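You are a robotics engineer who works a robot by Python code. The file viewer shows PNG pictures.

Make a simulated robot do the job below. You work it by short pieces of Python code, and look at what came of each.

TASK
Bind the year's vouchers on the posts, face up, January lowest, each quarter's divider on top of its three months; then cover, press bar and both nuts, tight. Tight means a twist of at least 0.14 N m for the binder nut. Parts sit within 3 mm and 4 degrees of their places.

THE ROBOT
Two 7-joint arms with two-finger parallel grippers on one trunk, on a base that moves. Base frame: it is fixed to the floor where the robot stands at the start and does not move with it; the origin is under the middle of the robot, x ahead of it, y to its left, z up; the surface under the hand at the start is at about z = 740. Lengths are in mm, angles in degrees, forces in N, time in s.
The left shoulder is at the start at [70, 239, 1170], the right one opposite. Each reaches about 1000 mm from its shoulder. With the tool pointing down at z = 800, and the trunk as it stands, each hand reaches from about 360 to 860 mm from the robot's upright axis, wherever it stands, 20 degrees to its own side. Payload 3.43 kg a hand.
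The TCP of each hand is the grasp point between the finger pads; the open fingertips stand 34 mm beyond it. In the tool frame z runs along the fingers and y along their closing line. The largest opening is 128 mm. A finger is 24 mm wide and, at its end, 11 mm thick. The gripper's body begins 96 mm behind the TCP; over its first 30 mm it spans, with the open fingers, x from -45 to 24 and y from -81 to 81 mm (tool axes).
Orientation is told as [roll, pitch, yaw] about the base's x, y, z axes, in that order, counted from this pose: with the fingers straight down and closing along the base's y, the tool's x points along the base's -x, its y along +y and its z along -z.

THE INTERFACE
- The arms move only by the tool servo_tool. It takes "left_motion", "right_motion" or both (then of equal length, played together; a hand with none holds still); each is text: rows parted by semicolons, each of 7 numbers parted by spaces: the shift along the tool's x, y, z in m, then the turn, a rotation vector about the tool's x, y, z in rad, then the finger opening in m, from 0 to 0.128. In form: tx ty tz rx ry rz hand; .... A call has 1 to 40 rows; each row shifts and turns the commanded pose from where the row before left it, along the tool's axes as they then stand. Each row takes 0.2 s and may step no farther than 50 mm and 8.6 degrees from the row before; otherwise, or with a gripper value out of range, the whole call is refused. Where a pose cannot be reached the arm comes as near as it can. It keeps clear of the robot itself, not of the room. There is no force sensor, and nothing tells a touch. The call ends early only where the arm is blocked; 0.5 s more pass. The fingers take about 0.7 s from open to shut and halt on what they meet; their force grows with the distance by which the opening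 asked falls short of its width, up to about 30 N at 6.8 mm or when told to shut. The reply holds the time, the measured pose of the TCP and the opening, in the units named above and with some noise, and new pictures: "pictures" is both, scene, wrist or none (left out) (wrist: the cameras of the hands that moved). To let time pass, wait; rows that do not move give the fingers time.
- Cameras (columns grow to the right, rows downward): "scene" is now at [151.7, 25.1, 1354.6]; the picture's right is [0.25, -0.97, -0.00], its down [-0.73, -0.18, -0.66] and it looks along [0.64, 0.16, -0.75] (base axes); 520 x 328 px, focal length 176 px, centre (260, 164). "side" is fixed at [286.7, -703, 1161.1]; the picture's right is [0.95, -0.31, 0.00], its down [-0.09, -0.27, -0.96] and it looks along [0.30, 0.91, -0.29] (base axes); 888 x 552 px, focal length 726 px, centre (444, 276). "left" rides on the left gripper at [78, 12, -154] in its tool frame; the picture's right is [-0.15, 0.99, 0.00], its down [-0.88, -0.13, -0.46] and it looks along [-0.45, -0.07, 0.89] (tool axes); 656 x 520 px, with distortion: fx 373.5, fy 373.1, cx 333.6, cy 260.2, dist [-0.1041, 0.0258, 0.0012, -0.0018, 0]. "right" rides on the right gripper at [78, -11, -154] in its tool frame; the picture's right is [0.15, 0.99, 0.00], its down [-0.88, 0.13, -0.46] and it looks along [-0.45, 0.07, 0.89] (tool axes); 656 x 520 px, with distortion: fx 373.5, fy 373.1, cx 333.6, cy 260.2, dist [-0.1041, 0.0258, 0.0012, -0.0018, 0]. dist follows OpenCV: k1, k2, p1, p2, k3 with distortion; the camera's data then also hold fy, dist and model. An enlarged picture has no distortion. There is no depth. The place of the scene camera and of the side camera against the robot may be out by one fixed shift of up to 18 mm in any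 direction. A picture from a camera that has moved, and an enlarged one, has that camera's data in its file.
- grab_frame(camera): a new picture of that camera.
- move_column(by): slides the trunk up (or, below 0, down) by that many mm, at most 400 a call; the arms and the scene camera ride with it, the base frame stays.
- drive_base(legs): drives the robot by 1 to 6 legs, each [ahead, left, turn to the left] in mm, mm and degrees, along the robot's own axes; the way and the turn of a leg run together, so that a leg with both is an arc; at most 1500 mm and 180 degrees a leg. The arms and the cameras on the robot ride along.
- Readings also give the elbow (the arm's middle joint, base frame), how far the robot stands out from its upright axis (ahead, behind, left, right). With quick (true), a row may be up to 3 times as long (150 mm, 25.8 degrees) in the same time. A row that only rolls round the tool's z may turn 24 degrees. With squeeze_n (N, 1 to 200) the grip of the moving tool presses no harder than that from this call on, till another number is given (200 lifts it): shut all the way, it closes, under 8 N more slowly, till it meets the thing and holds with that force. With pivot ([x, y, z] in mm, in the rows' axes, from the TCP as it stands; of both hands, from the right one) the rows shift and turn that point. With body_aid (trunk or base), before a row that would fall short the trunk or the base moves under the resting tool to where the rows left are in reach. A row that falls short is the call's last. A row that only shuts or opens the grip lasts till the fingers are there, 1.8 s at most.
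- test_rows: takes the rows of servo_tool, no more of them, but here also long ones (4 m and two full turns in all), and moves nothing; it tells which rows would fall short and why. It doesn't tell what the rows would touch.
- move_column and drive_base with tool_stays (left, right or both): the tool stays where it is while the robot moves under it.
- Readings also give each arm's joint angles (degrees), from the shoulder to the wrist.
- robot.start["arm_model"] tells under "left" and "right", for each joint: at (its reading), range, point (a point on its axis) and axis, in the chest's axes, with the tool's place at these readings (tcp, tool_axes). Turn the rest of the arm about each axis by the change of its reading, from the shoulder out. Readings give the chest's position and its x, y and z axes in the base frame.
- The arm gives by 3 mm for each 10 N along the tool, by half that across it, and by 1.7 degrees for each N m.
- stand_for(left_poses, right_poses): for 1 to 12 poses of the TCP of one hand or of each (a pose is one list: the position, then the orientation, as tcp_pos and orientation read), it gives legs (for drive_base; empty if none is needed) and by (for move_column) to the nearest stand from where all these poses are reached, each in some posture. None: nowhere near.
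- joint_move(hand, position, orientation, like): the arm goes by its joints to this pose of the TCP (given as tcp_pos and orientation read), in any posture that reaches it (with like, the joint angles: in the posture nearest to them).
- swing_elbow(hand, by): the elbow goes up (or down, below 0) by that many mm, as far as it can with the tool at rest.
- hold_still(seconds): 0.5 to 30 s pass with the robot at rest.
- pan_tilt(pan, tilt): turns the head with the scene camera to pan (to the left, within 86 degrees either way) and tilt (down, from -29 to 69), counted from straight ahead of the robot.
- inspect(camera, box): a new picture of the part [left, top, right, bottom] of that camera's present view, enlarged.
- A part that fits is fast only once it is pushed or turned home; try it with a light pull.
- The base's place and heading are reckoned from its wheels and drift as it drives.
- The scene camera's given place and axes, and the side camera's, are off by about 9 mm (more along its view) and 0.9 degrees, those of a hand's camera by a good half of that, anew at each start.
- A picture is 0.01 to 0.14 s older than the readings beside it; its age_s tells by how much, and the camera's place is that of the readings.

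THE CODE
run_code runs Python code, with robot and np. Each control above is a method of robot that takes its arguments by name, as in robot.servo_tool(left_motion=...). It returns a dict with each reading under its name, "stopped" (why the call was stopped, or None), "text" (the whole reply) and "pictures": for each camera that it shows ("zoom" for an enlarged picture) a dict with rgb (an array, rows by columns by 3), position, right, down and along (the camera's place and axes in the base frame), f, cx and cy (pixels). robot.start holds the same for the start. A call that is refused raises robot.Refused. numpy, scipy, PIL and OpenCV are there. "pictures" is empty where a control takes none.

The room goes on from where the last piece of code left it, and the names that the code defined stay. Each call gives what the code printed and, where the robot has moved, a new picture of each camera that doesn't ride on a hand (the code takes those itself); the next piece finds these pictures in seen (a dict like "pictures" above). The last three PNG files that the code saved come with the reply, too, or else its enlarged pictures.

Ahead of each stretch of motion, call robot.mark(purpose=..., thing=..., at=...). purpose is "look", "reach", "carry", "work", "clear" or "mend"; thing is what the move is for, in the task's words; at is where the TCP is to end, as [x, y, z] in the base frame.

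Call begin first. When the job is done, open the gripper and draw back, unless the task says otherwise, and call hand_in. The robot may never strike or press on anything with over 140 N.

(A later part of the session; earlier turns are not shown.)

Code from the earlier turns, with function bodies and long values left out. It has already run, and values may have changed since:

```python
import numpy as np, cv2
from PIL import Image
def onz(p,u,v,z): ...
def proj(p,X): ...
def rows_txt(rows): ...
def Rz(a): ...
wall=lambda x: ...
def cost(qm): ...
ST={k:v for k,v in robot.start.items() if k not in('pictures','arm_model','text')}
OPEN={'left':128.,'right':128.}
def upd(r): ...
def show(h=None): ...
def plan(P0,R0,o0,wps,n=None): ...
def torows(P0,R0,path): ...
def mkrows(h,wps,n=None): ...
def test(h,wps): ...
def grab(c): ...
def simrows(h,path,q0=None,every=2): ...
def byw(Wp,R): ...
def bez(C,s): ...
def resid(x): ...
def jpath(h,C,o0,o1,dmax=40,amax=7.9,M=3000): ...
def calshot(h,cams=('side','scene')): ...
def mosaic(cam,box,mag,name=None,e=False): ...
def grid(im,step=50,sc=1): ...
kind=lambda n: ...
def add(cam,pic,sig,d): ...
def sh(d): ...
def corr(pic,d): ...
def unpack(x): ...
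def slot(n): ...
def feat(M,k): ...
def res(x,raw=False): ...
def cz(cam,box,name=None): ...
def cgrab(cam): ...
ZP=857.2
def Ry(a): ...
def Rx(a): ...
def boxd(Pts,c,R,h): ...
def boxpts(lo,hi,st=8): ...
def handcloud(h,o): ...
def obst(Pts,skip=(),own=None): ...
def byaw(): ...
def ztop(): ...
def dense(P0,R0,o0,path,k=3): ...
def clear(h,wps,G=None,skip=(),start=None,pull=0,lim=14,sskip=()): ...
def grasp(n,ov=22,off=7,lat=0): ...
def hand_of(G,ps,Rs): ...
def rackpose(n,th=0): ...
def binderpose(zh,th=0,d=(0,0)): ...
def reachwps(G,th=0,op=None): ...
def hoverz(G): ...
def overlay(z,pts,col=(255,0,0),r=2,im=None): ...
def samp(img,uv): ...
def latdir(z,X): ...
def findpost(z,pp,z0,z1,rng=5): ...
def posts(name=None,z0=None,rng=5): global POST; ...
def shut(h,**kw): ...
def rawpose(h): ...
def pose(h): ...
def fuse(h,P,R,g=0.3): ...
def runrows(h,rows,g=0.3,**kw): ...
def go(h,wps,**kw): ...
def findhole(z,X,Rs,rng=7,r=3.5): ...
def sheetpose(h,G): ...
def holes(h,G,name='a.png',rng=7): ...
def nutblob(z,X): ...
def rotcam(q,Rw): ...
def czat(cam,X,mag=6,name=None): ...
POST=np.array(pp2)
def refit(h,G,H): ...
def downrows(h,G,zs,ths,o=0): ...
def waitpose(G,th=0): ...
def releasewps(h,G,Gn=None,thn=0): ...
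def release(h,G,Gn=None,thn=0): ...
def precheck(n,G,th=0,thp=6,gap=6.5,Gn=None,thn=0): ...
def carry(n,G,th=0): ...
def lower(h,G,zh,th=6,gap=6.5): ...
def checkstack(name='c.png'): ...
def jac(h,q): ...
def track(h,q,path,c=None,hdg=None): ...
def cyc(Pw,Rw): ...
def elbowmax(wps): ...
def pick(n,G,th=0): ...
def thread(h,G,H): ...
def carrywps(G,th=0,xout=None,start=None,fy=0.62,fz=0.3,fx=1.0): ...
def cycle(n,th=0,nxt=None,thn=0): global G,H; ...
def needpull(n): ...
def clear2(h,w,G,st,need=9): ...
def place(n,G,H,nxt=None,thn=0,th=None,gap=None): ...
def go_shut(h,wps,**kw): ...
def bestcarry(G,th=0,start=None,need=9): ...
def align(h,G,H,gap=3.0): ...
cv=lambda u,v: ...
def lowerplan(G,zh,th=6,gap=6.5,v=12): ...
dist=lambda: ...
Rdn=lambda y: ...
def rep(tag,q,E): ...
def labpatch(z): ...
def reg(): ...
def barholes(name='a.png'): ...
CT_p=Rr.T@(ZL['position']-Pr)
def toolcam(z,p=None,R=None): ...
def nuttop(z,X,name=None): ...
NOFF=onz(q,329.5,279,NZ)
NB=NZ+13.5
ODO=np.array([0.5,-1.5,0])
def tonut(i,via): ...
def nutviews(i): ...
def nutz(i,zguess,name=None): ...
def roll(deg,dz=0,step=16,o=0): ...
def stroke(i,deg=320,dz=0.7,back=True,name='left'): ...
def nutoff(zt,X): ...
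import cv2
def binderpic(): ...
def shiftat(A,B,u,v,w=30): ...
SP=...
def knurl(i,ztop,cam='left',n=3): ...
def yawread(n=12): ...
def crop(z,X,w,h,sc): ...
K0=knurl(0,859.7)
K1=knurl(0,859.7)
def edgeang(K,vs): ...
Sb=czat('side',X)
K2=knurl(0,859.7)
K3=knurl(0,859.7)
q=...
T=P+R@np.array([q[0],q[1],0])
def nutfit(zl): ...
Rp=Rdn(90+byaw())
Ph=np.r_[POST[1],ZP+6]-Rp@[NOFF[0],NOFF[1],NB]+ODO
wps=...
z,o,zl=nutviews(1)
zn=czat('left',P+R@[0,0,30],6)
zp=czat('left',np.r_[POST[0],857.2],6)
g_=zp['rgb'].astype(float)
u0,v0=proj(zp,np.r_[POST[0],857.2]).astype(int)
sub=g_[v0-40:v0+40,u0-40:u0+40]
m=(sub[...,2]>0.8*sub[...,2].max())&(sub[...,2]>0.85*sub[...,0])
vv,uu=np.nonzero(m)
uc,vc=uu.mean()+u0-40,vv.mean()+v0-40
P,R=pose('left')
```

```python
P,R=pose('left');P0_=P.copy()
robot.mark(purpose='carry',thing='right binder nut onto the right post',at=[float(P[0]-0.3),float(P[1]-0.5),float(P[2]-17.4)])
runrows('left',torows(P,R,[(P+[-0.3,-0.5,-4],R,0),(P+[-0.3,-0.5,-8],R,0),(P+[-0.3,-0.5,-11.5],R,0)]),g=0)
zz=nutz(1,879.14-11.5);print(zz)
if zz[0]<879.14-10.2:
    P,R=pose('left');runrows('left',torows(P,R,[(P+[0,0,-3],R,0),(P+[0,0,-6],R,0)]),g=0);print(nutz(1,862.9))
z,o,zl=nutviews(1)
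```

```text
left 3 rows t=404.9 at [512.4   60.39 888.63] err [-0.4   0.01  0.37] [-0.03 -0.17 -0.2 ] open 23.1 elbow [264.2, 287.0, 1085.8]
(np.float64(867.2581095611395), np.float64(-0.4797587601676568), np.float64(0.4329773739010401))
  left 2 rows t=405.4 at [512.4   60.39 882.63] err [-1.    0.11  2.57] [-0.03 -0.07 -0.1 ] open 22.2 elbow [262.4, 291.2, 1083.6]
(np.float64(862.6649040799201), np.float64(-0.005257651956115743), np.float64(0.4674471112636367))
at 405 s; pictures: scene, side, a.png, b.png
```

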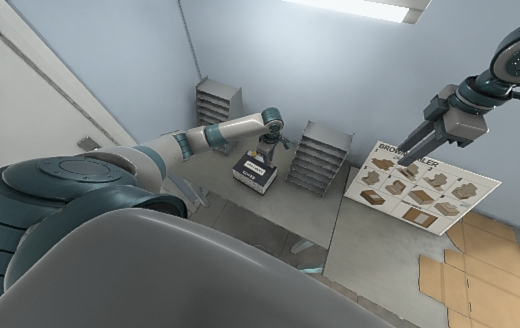

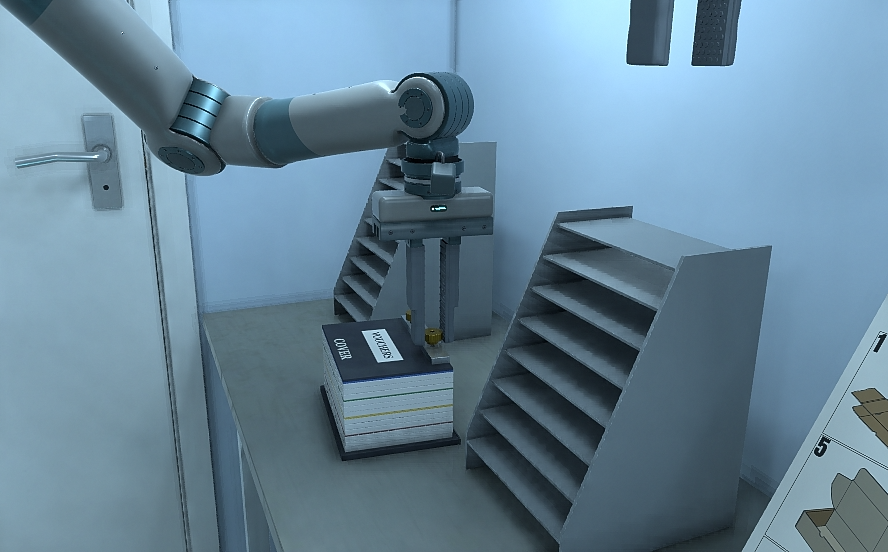

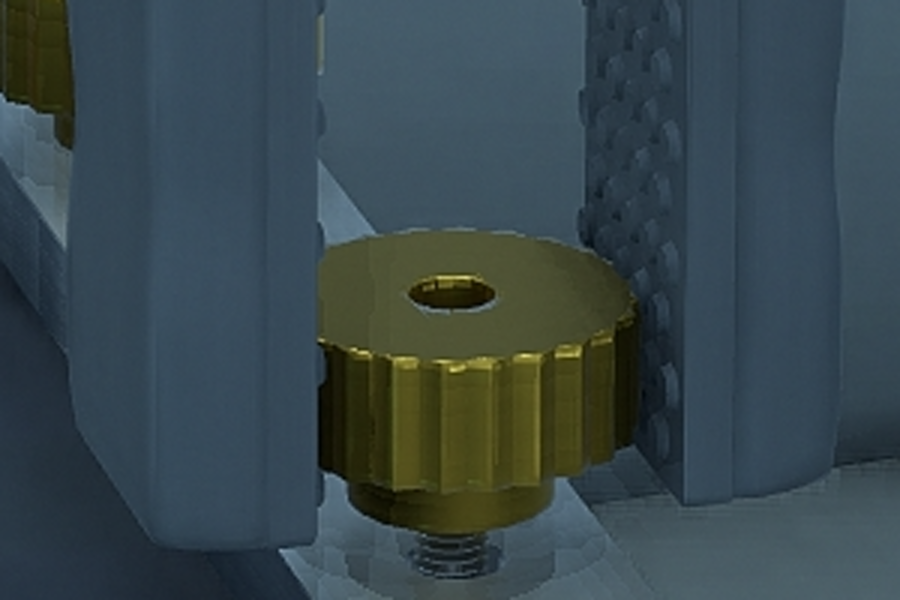

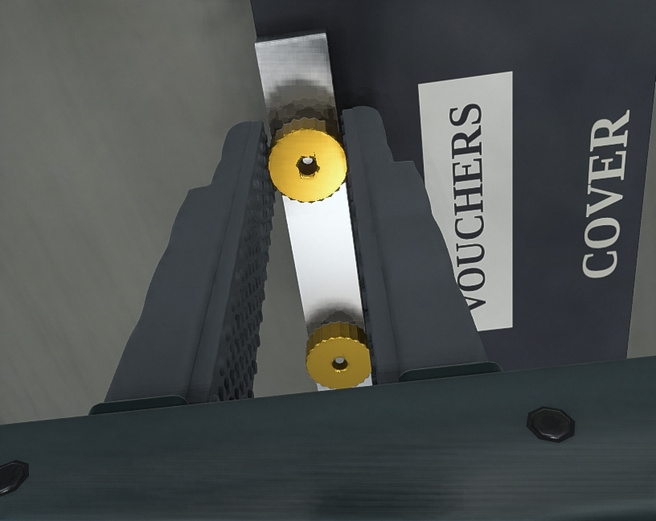

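```python
show('left');print(ST["left joints allow a turn about the tool's z of"])
P,R=pose('left')
wps=[(P-[0,0,3],R@Rz(a),38,30,0) for a in (60,120,180,240,320)]
clear('left',wps,lim=70,skip=('nutR','post1'));print(elbowmax(wps))
print(robot.test_rows(left_motion=rows_txt(roll(320,step=23)))['text'])
qq,E=track('left',ST['left_joint angles'],plan(P,R,0,wps));print(qq,E[::8])
```

```text
left [511.4, 60.5, 885.2] [-0.1, 0.0, 88.5] open 22.2 elbow [262.4, 291.2, 1083.6] q [36.9, 33.4, -51.9, 103.3, 48.9, -100.0, 135.3]
[330.0, -50.0]
  clear hand {'rackright': 22.8, 'post0': 46.4, 'stack': 9.8} sheet {}
328.0
every row is in reach
[  70.78   39.22 -103.76  101.75   69.01  -68.61 -167.25] [[ 263.69  287.57 1088.16]
 [ 283.53  309.08 1125.64]
 [ 301.49  320.99 1159.13]
 [ 317.49  326.7  1188.95]
 [ 332.11  328.17 1216.19]
 [ 345.8   326.34 1241.63]]
at 405 s; pictures: scene, side
```

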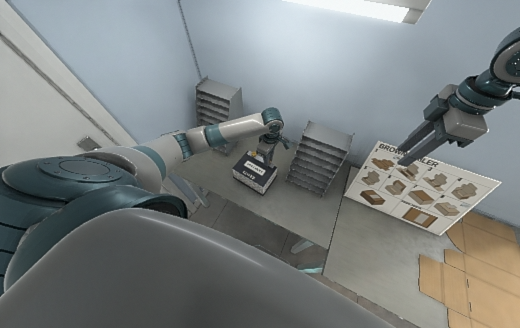

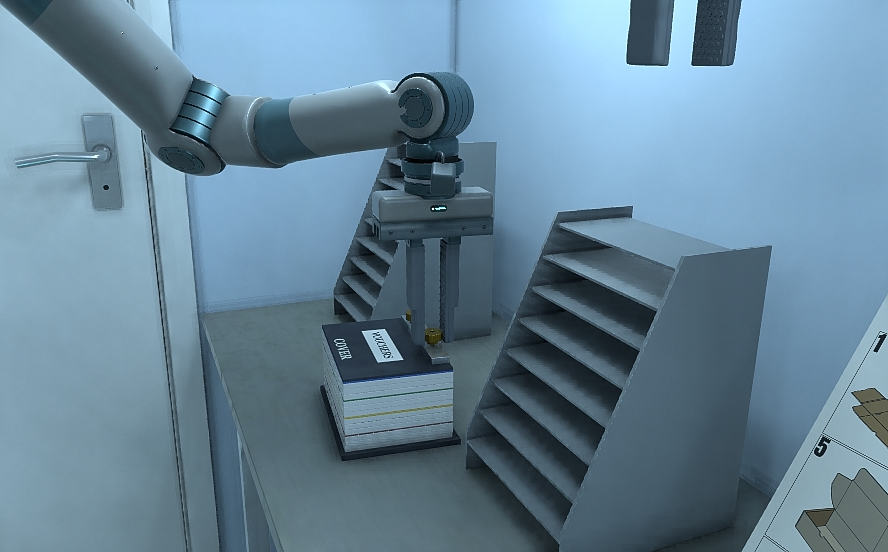

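```python
B2=binderpic();zs=[862.66]
for k in range(4):
    P,R=pose('left')
    robot.mark(purpose='work',thing='right binder nut: screw it down',at=[float(x) for x in P])
    runrows('left',([[0]*7] if k else roll(16,step=8))+roll(310 if k else 294,step=23),g=0)
    robot.mark(purpose='work',thing='right binder nut: turn the hand back for the next stroke',at=[float(x) for x in P-[0,0,0.6]])
    runrows('left',[[0]*6+[0.038]]+roll(-302,step=24,o=38)+roll(-8,0.6,o=38),g=0)
    zz=nutz(1,zs[-1]-0.7);print('nut',zz);zs.append(zz[0])
    if not 0.45<zs[-2]-zs[-1]<1.0: break
show('left');z,o,zl=nutviews(1);B3=binderpic()
for k,(u,v) in SP.items(): print(k,shiftat(B2,B3,u,v))
```

```text
left 15 rows t=409.0 at [512.4   60.39 882.63] err [0.4  0.91 2.17] [ 0.2  -0.17  0.  ] open 22.1 elbow [344.3, 328.5, 1246.4]
  left 15 rows t=412.9 at [512.4   60.39 882.03] err [-1.6   1.91  0.07] [-0.33 -0.06  0.  ] open 38.1 elbow [261.0, 288.5, 1085.6]
nut (np.float64(862.1221841093309), np.float64(-0.09220626770250076), np.float64(0.4227864356268684))
  left 15 rows t=416.7 at [512.4   60.39 882.03] err [-0.5   1.81 -1.13] [-0.02 -0.11 -0.2 ] open 22.4 elbow [346.8, 331.5, 1246.4]
  left 15 rows t=420.6 at [512.4   60.39 881.43] err [-0.2   1.51 -1.03] [-0.13 -0.07 -0.1 ] open 38.3 elbow [261.0, 293.3, 1085.8]
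nut (np.float64(861.2985634602394), np.float64(-0.05582614111393022), np.float64(0.428567147451238))
  left 15 rows t=424.4 at [512.4   60.39 881.43] err [-0.6  -0.29 -1.83] [ 0.05 -0.18 -0.4 ] open 22.3 elbow [344.4, 328.5, 1244.9]
  left 15 rows t=428.9 at [512.4   60.39 880.83] err [1.   0.41 0.67] [-0.53  0.04 -0.3 ] open 38.2 elbow [260.1, 288.5, 1087.3]
nut (np.float64(860.4507647337073), np.float64(-0.07779248140933218), np.float64(0.47546976137062413))
  left 15 rows t=432.7 at [512.4   60.39 880.83] err [-0.2   0.51 -1.93] [0.11 0.04 0.1 ] open 22.2 elbow [347.7, 329.7, 1246.2]
  left 15 rows t=436.5 at [512.4   60.39 880.23] err [-0.1  -0.69 -0.63] [-0.33  0.14  0.  ] open 38.4 elbow [264.7, 290.2, 1090.8]
nut (np.float64(859.8721694786893), np.float64(0.06040728072211939), np.float64(0.4701878957652509))
left [512.3, 59.7, 879.6] [0.1, 0.3, 88.6] open 38.4 elbow [264.7, 290.2, 1090.8] q [37.8, 34.0, -53.9, 102.5, 50.0, -98.0, 136.0]
base FL [0.34 0.27]
base FR [0.26 0.25]
base BL [ 0.22 -0.21]
label [0.6  0.05]
bar end [0.67 0.06]
post [0.98 7.03]
rack [0.01 0.1 ]
at 436 s; pictures: scene, side, a.png, b.png
```

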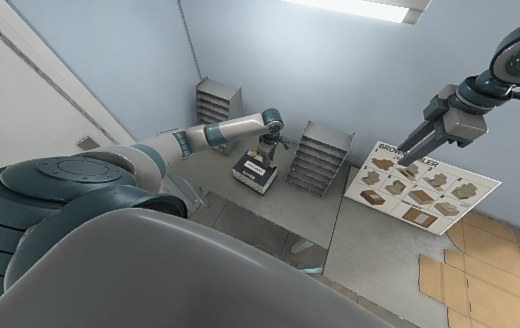

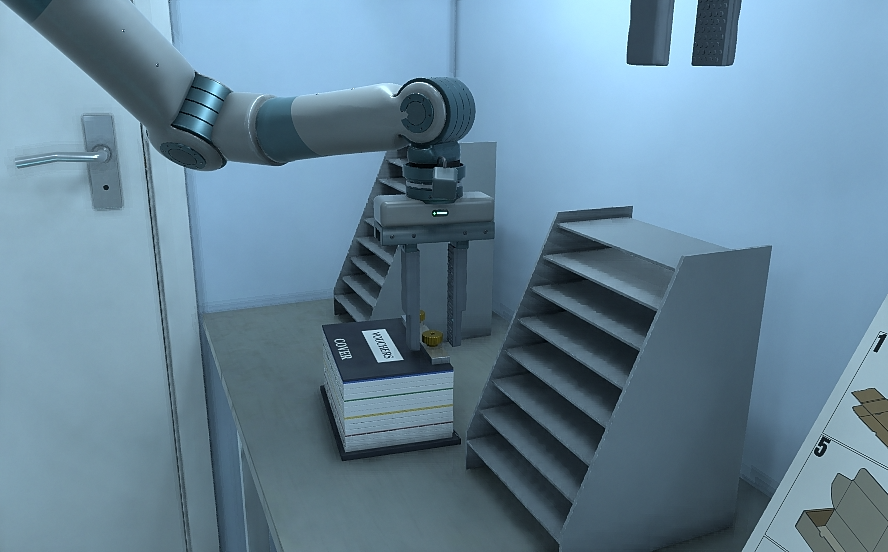

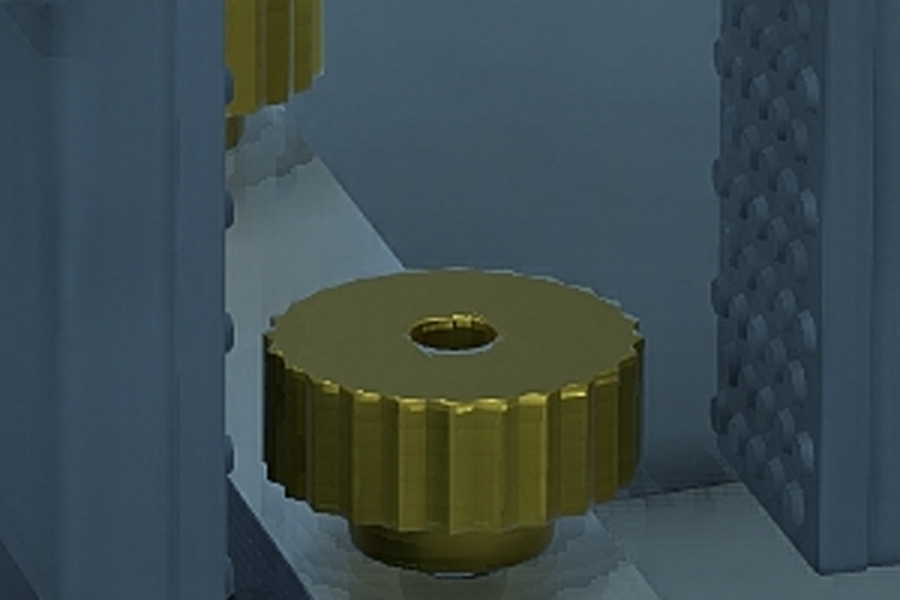

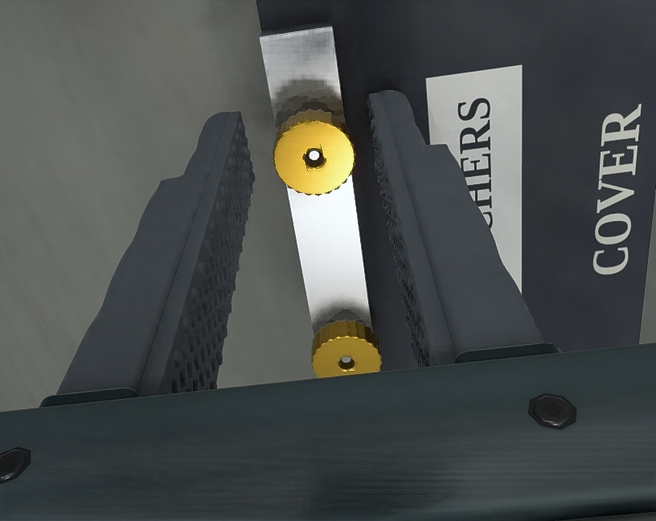

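```python
def teeth(K,nz=20.5):
    """phase of the nut's teeth in the tool frame (deg), from the outline facing the gripper"""
    im=K['rgb'].astype(float);m=((im[...,0]-im[...,2])>0.35*im[...,0]+5).astype(np.uint8)
    m=cv2.morphologyEx(m,cv2.MORPH_CLOSE,np.ones((3,3),np.uint8));cs,_=cv2.findContours(m,cv2.RETR_EXTERNAL,cv2.CHAIN_APPROX_NONE);c=max(cs,key=cv2.contourArea)[:,0,:].astype(float)
    tc=toolcam(K);Q=np.array([onz(tc,u,v,23.)[:2] for u,v in c]);c0,r0=nutfit(K);d=Q-c0;a=np.arctan2(d[:,1],-d[:,0]);k=np.abs(a)<np.radians(60);rr=np.hypot(*d.T)[k]-r0;a=a[k]
    best=max((abs((rr*np.exp(-1j*n*a)).mean()),n) for n in range(16,40));n=best[1]
    return n,round(float(np.degrees(-np.angle((rr*np.exp(-1j*n*a)).mean())/n)),2),round(best[0],3)
print('left nut before/after the 7 deg',teeth(K0),teeth(K1),teeth(K2))
P,R=pose('left')
robot.mark(purpose='work',thing='right binder nut: tighten it',at=[float(x) for x in P])
runrows('left',[[0]*7],g=0);Ks=[knurl(1,859.7)];print(teeth(Ks[-1]))
runrows('left',roll(168,step=21),g=0);Ks.append(knurl(1,859.7));print(teeth(Ks[-1]),nutz(1,859.5))
for k in range(6):
    runrows('left',roll(11,step=6),g=0);Ks.append(knurl(1,859.7));print(k,teeth(Ks[-1]))
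    if k>1:
        n=teeth(Ks[-1])[0];per=360/n;dd=[abs((teeth(Ks[j])[1]-teeth(Ks[j-1])[1]+per/2)%per-per/2) for j in (-1,-2)]
        if min(dd)>0.7: break
Image.fromarray(np.hstack([k['rgb'][60:460,130:530] for k in Ks[-3:]])).save('c.png')
z,o,zl=nutviews(1);print(nutz(1,859.5))
```

```text
left nut before/after the 7 deg (24, 6.99, np.float64(0.082)) (24, -0.93, np.float64(0.08)) (24, -0.61, np.float64(0.08))
  left 1 rows t=437.0 at [512.4   60.39 880.23] err [-0.6  -0.49 -0.63] [-0.22  0.24  0.  ] open 22.3 elbow [264.7, 290.2, 1090.8]
(24, 7.17, np.float64(0.099))
  left 8 rows t=439.2 at [512.4   60.39 880.23] err [-0.7   1.31 -1.33] [0.13 0.26 0.6 ] open 22.3 elbow [316.1, 328.3, 1183.1]
(24, -6.56, np.float64(0.111)) (np.float64(859.6436190708628), np.float64(0.014174258471967446), np.float64(0.4496501348890764))
  left 2 rows t=440.1 at [512.4   60.39 880.23] err [-0.1   0.11 -0.63] [0.07 0.33 0.8 ] open 22.9 elbow [319.0, 326.5, 1189.2]
0 (24, -0.56, np.float64(0.107))
  left 2 rows t=441.0 at [512.4   60.39 880.23] err [ 0.1  -0.99 -1.73] [-0.01  0.13  0.6 ] open 23.7 elbow [323.5, 325.7, 1194.3]
1 (24, -4.12, np.float64(0.1))
  left 2 rows t=441.8 at [512.4   60.39 880.23] err [-0.   -0.79 -1.63] [0.14 0.18 0.  ] open 23.6 elbow [324.0, 329.1, 1199.8]
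2 (24, 7.36, np.float64(0.094))
(np.float64(859.5809407687047), np.float64(0.13081130434032667), np.float64(0.49870583632720533))
at 442 s; pictures: scene, side, c.png, a.png, b.png
```

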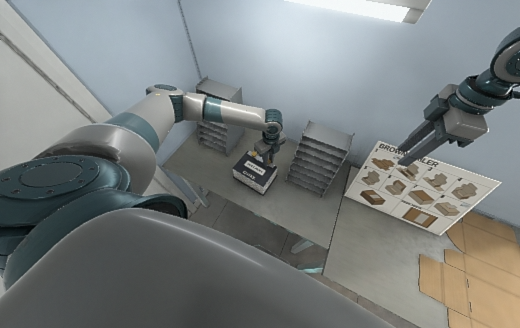

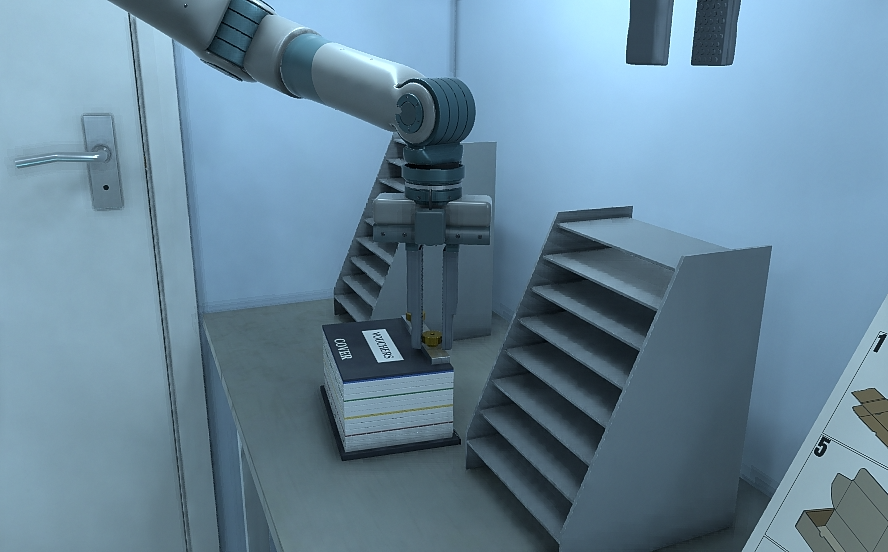

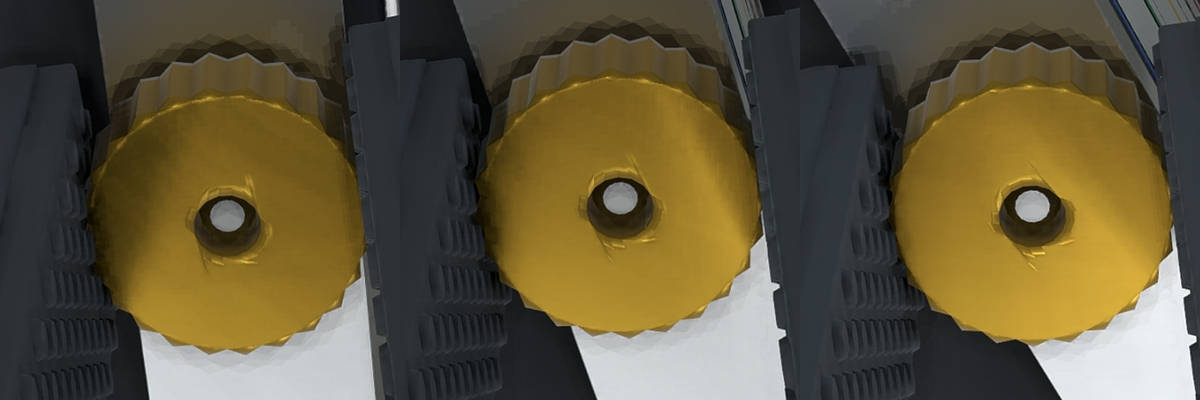

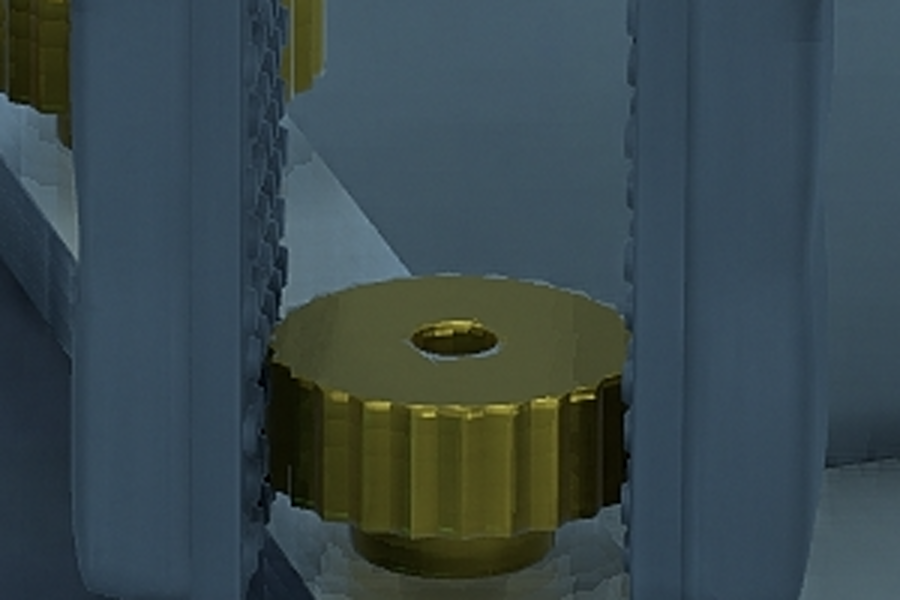

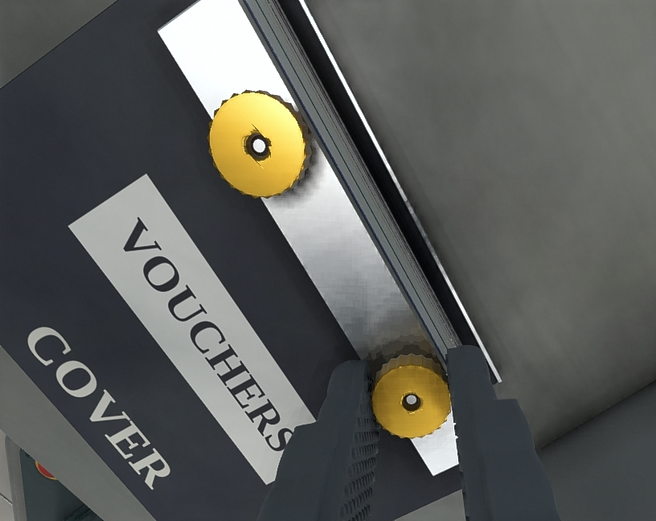

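```python
P,R=pose('left')
wps=[(P+[0,0,30],R,60,16,14),(np.array([455,120,1020.]),R,80,34)]
clear('left',wps,start=(P,R,40),lim=30,skip=('nutR','post1','stack'));print(elbowmax(wps))
robot.mark(purpose='clear',thing='right binder nut',at=[455.,120.,1020.])
OPEN['left']=42
rows=[[0]*6+[0.042]]+mkrows('left',wps);t_=robot.test_rows(left_motion=rows_txt(rows))['text'];print(t_)
if 'every row' in t_: runrows('left',rows)
show()
B4=binderpic();Image.fromarray(B4['rgb']).save('c.png')
print(nutz(0,859.7),nutz(1,859.6))
X=np.r_[POST[0],853];Sd=czat('side',X)
Image.fromarray(np.clip((np.hstack([crop(Sb,X,80,70,3),crop(Sd,X,80,70,3)])-15.)*2,0,255).astype(np.uint8)).save('b.png')
zt=czat('left',np.r_[470,102,836],1.3);Image.fromarray(zt['rgb']).save('a.png')
```

```text
clear hand {} sheet {}
404.0
every row is in reach
  left 8 rows t=444.8 at [ 455.03  120.21 1020.18] err [0.1 0.7 0.6] [-0.34  0.05 -0.1 ] open 79.8 elbow [270.2, 406.7, 1280.3]
left [455.1, 120.7, 1020.6] [0.1, -0.3, -112.5] open 79.8 elbow [270.2, 406.7, 1280.3] q [70.1, 54.9, -83.3, 122.7, 75.1, -87.7, -49.3]
right [541.4, -327.8, 1201.1] [0.1, -0.2, 100.0] open 39.9 elbow [444.6, -633.3, 1330.2] q [81.8, 38.1, -67.2, 113.7, 91.1, -108.7, -21.2]
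(np.float64(859.677686305681), np.float64(0.014776065419650068), np.float64(0.4858508260495926)) (np.float64(859.5055890150032), np.float64(0.13960786822891139), np.float64(0.4716030455651866))
at 445 s; pictures: scene, side, c.png, b.png, a.png
```

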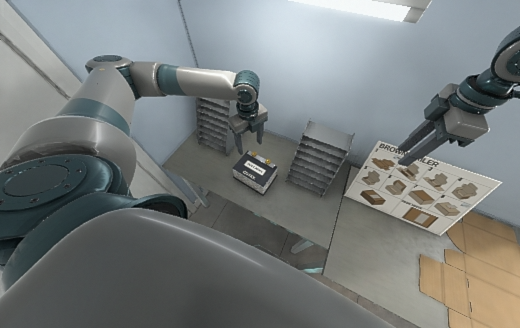

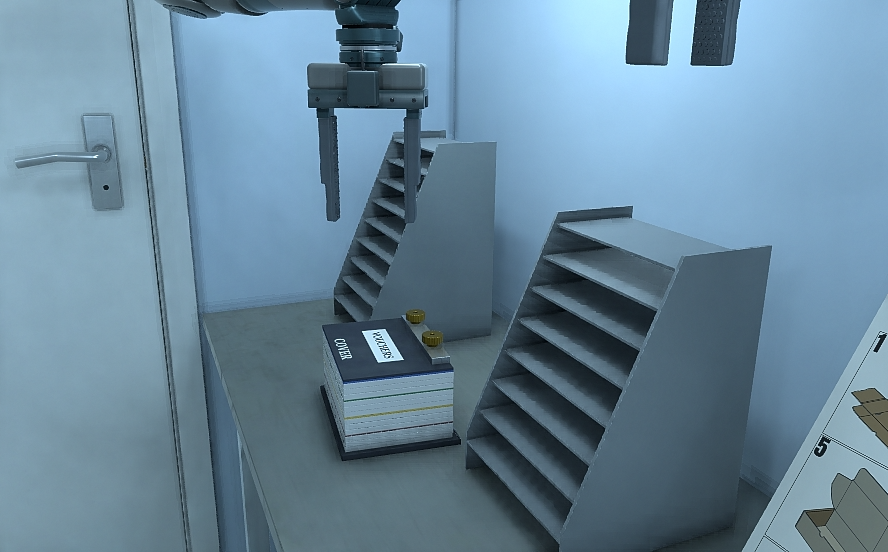

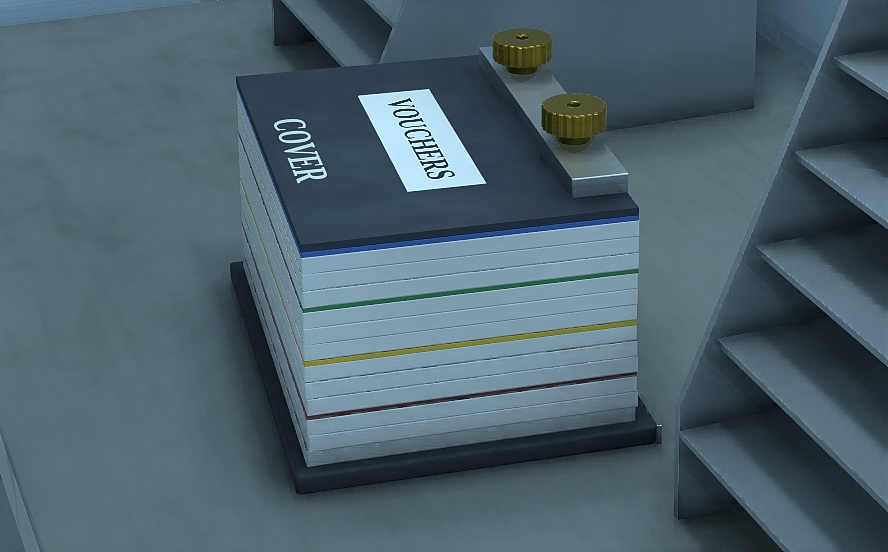

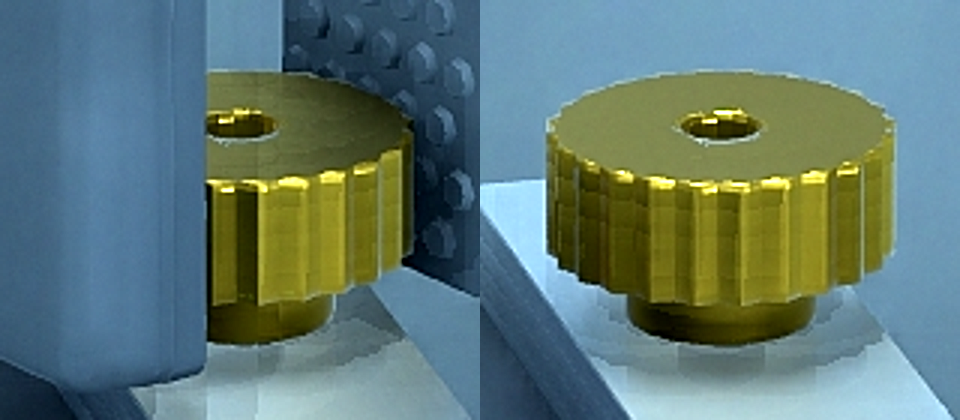

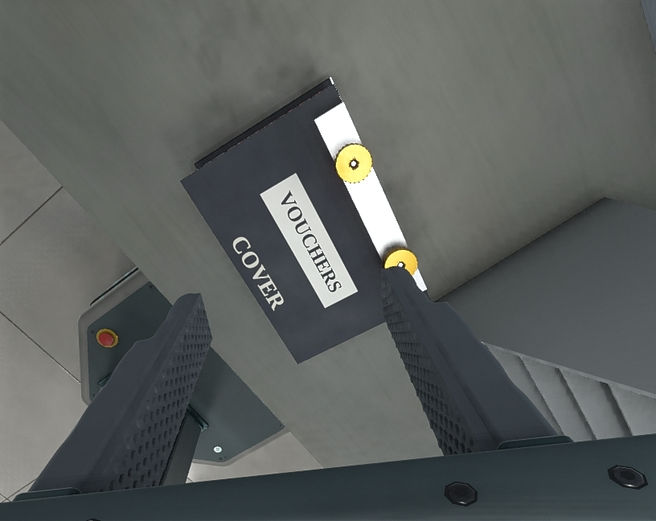

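Request:
hand_in()

```text
Handed in.
```

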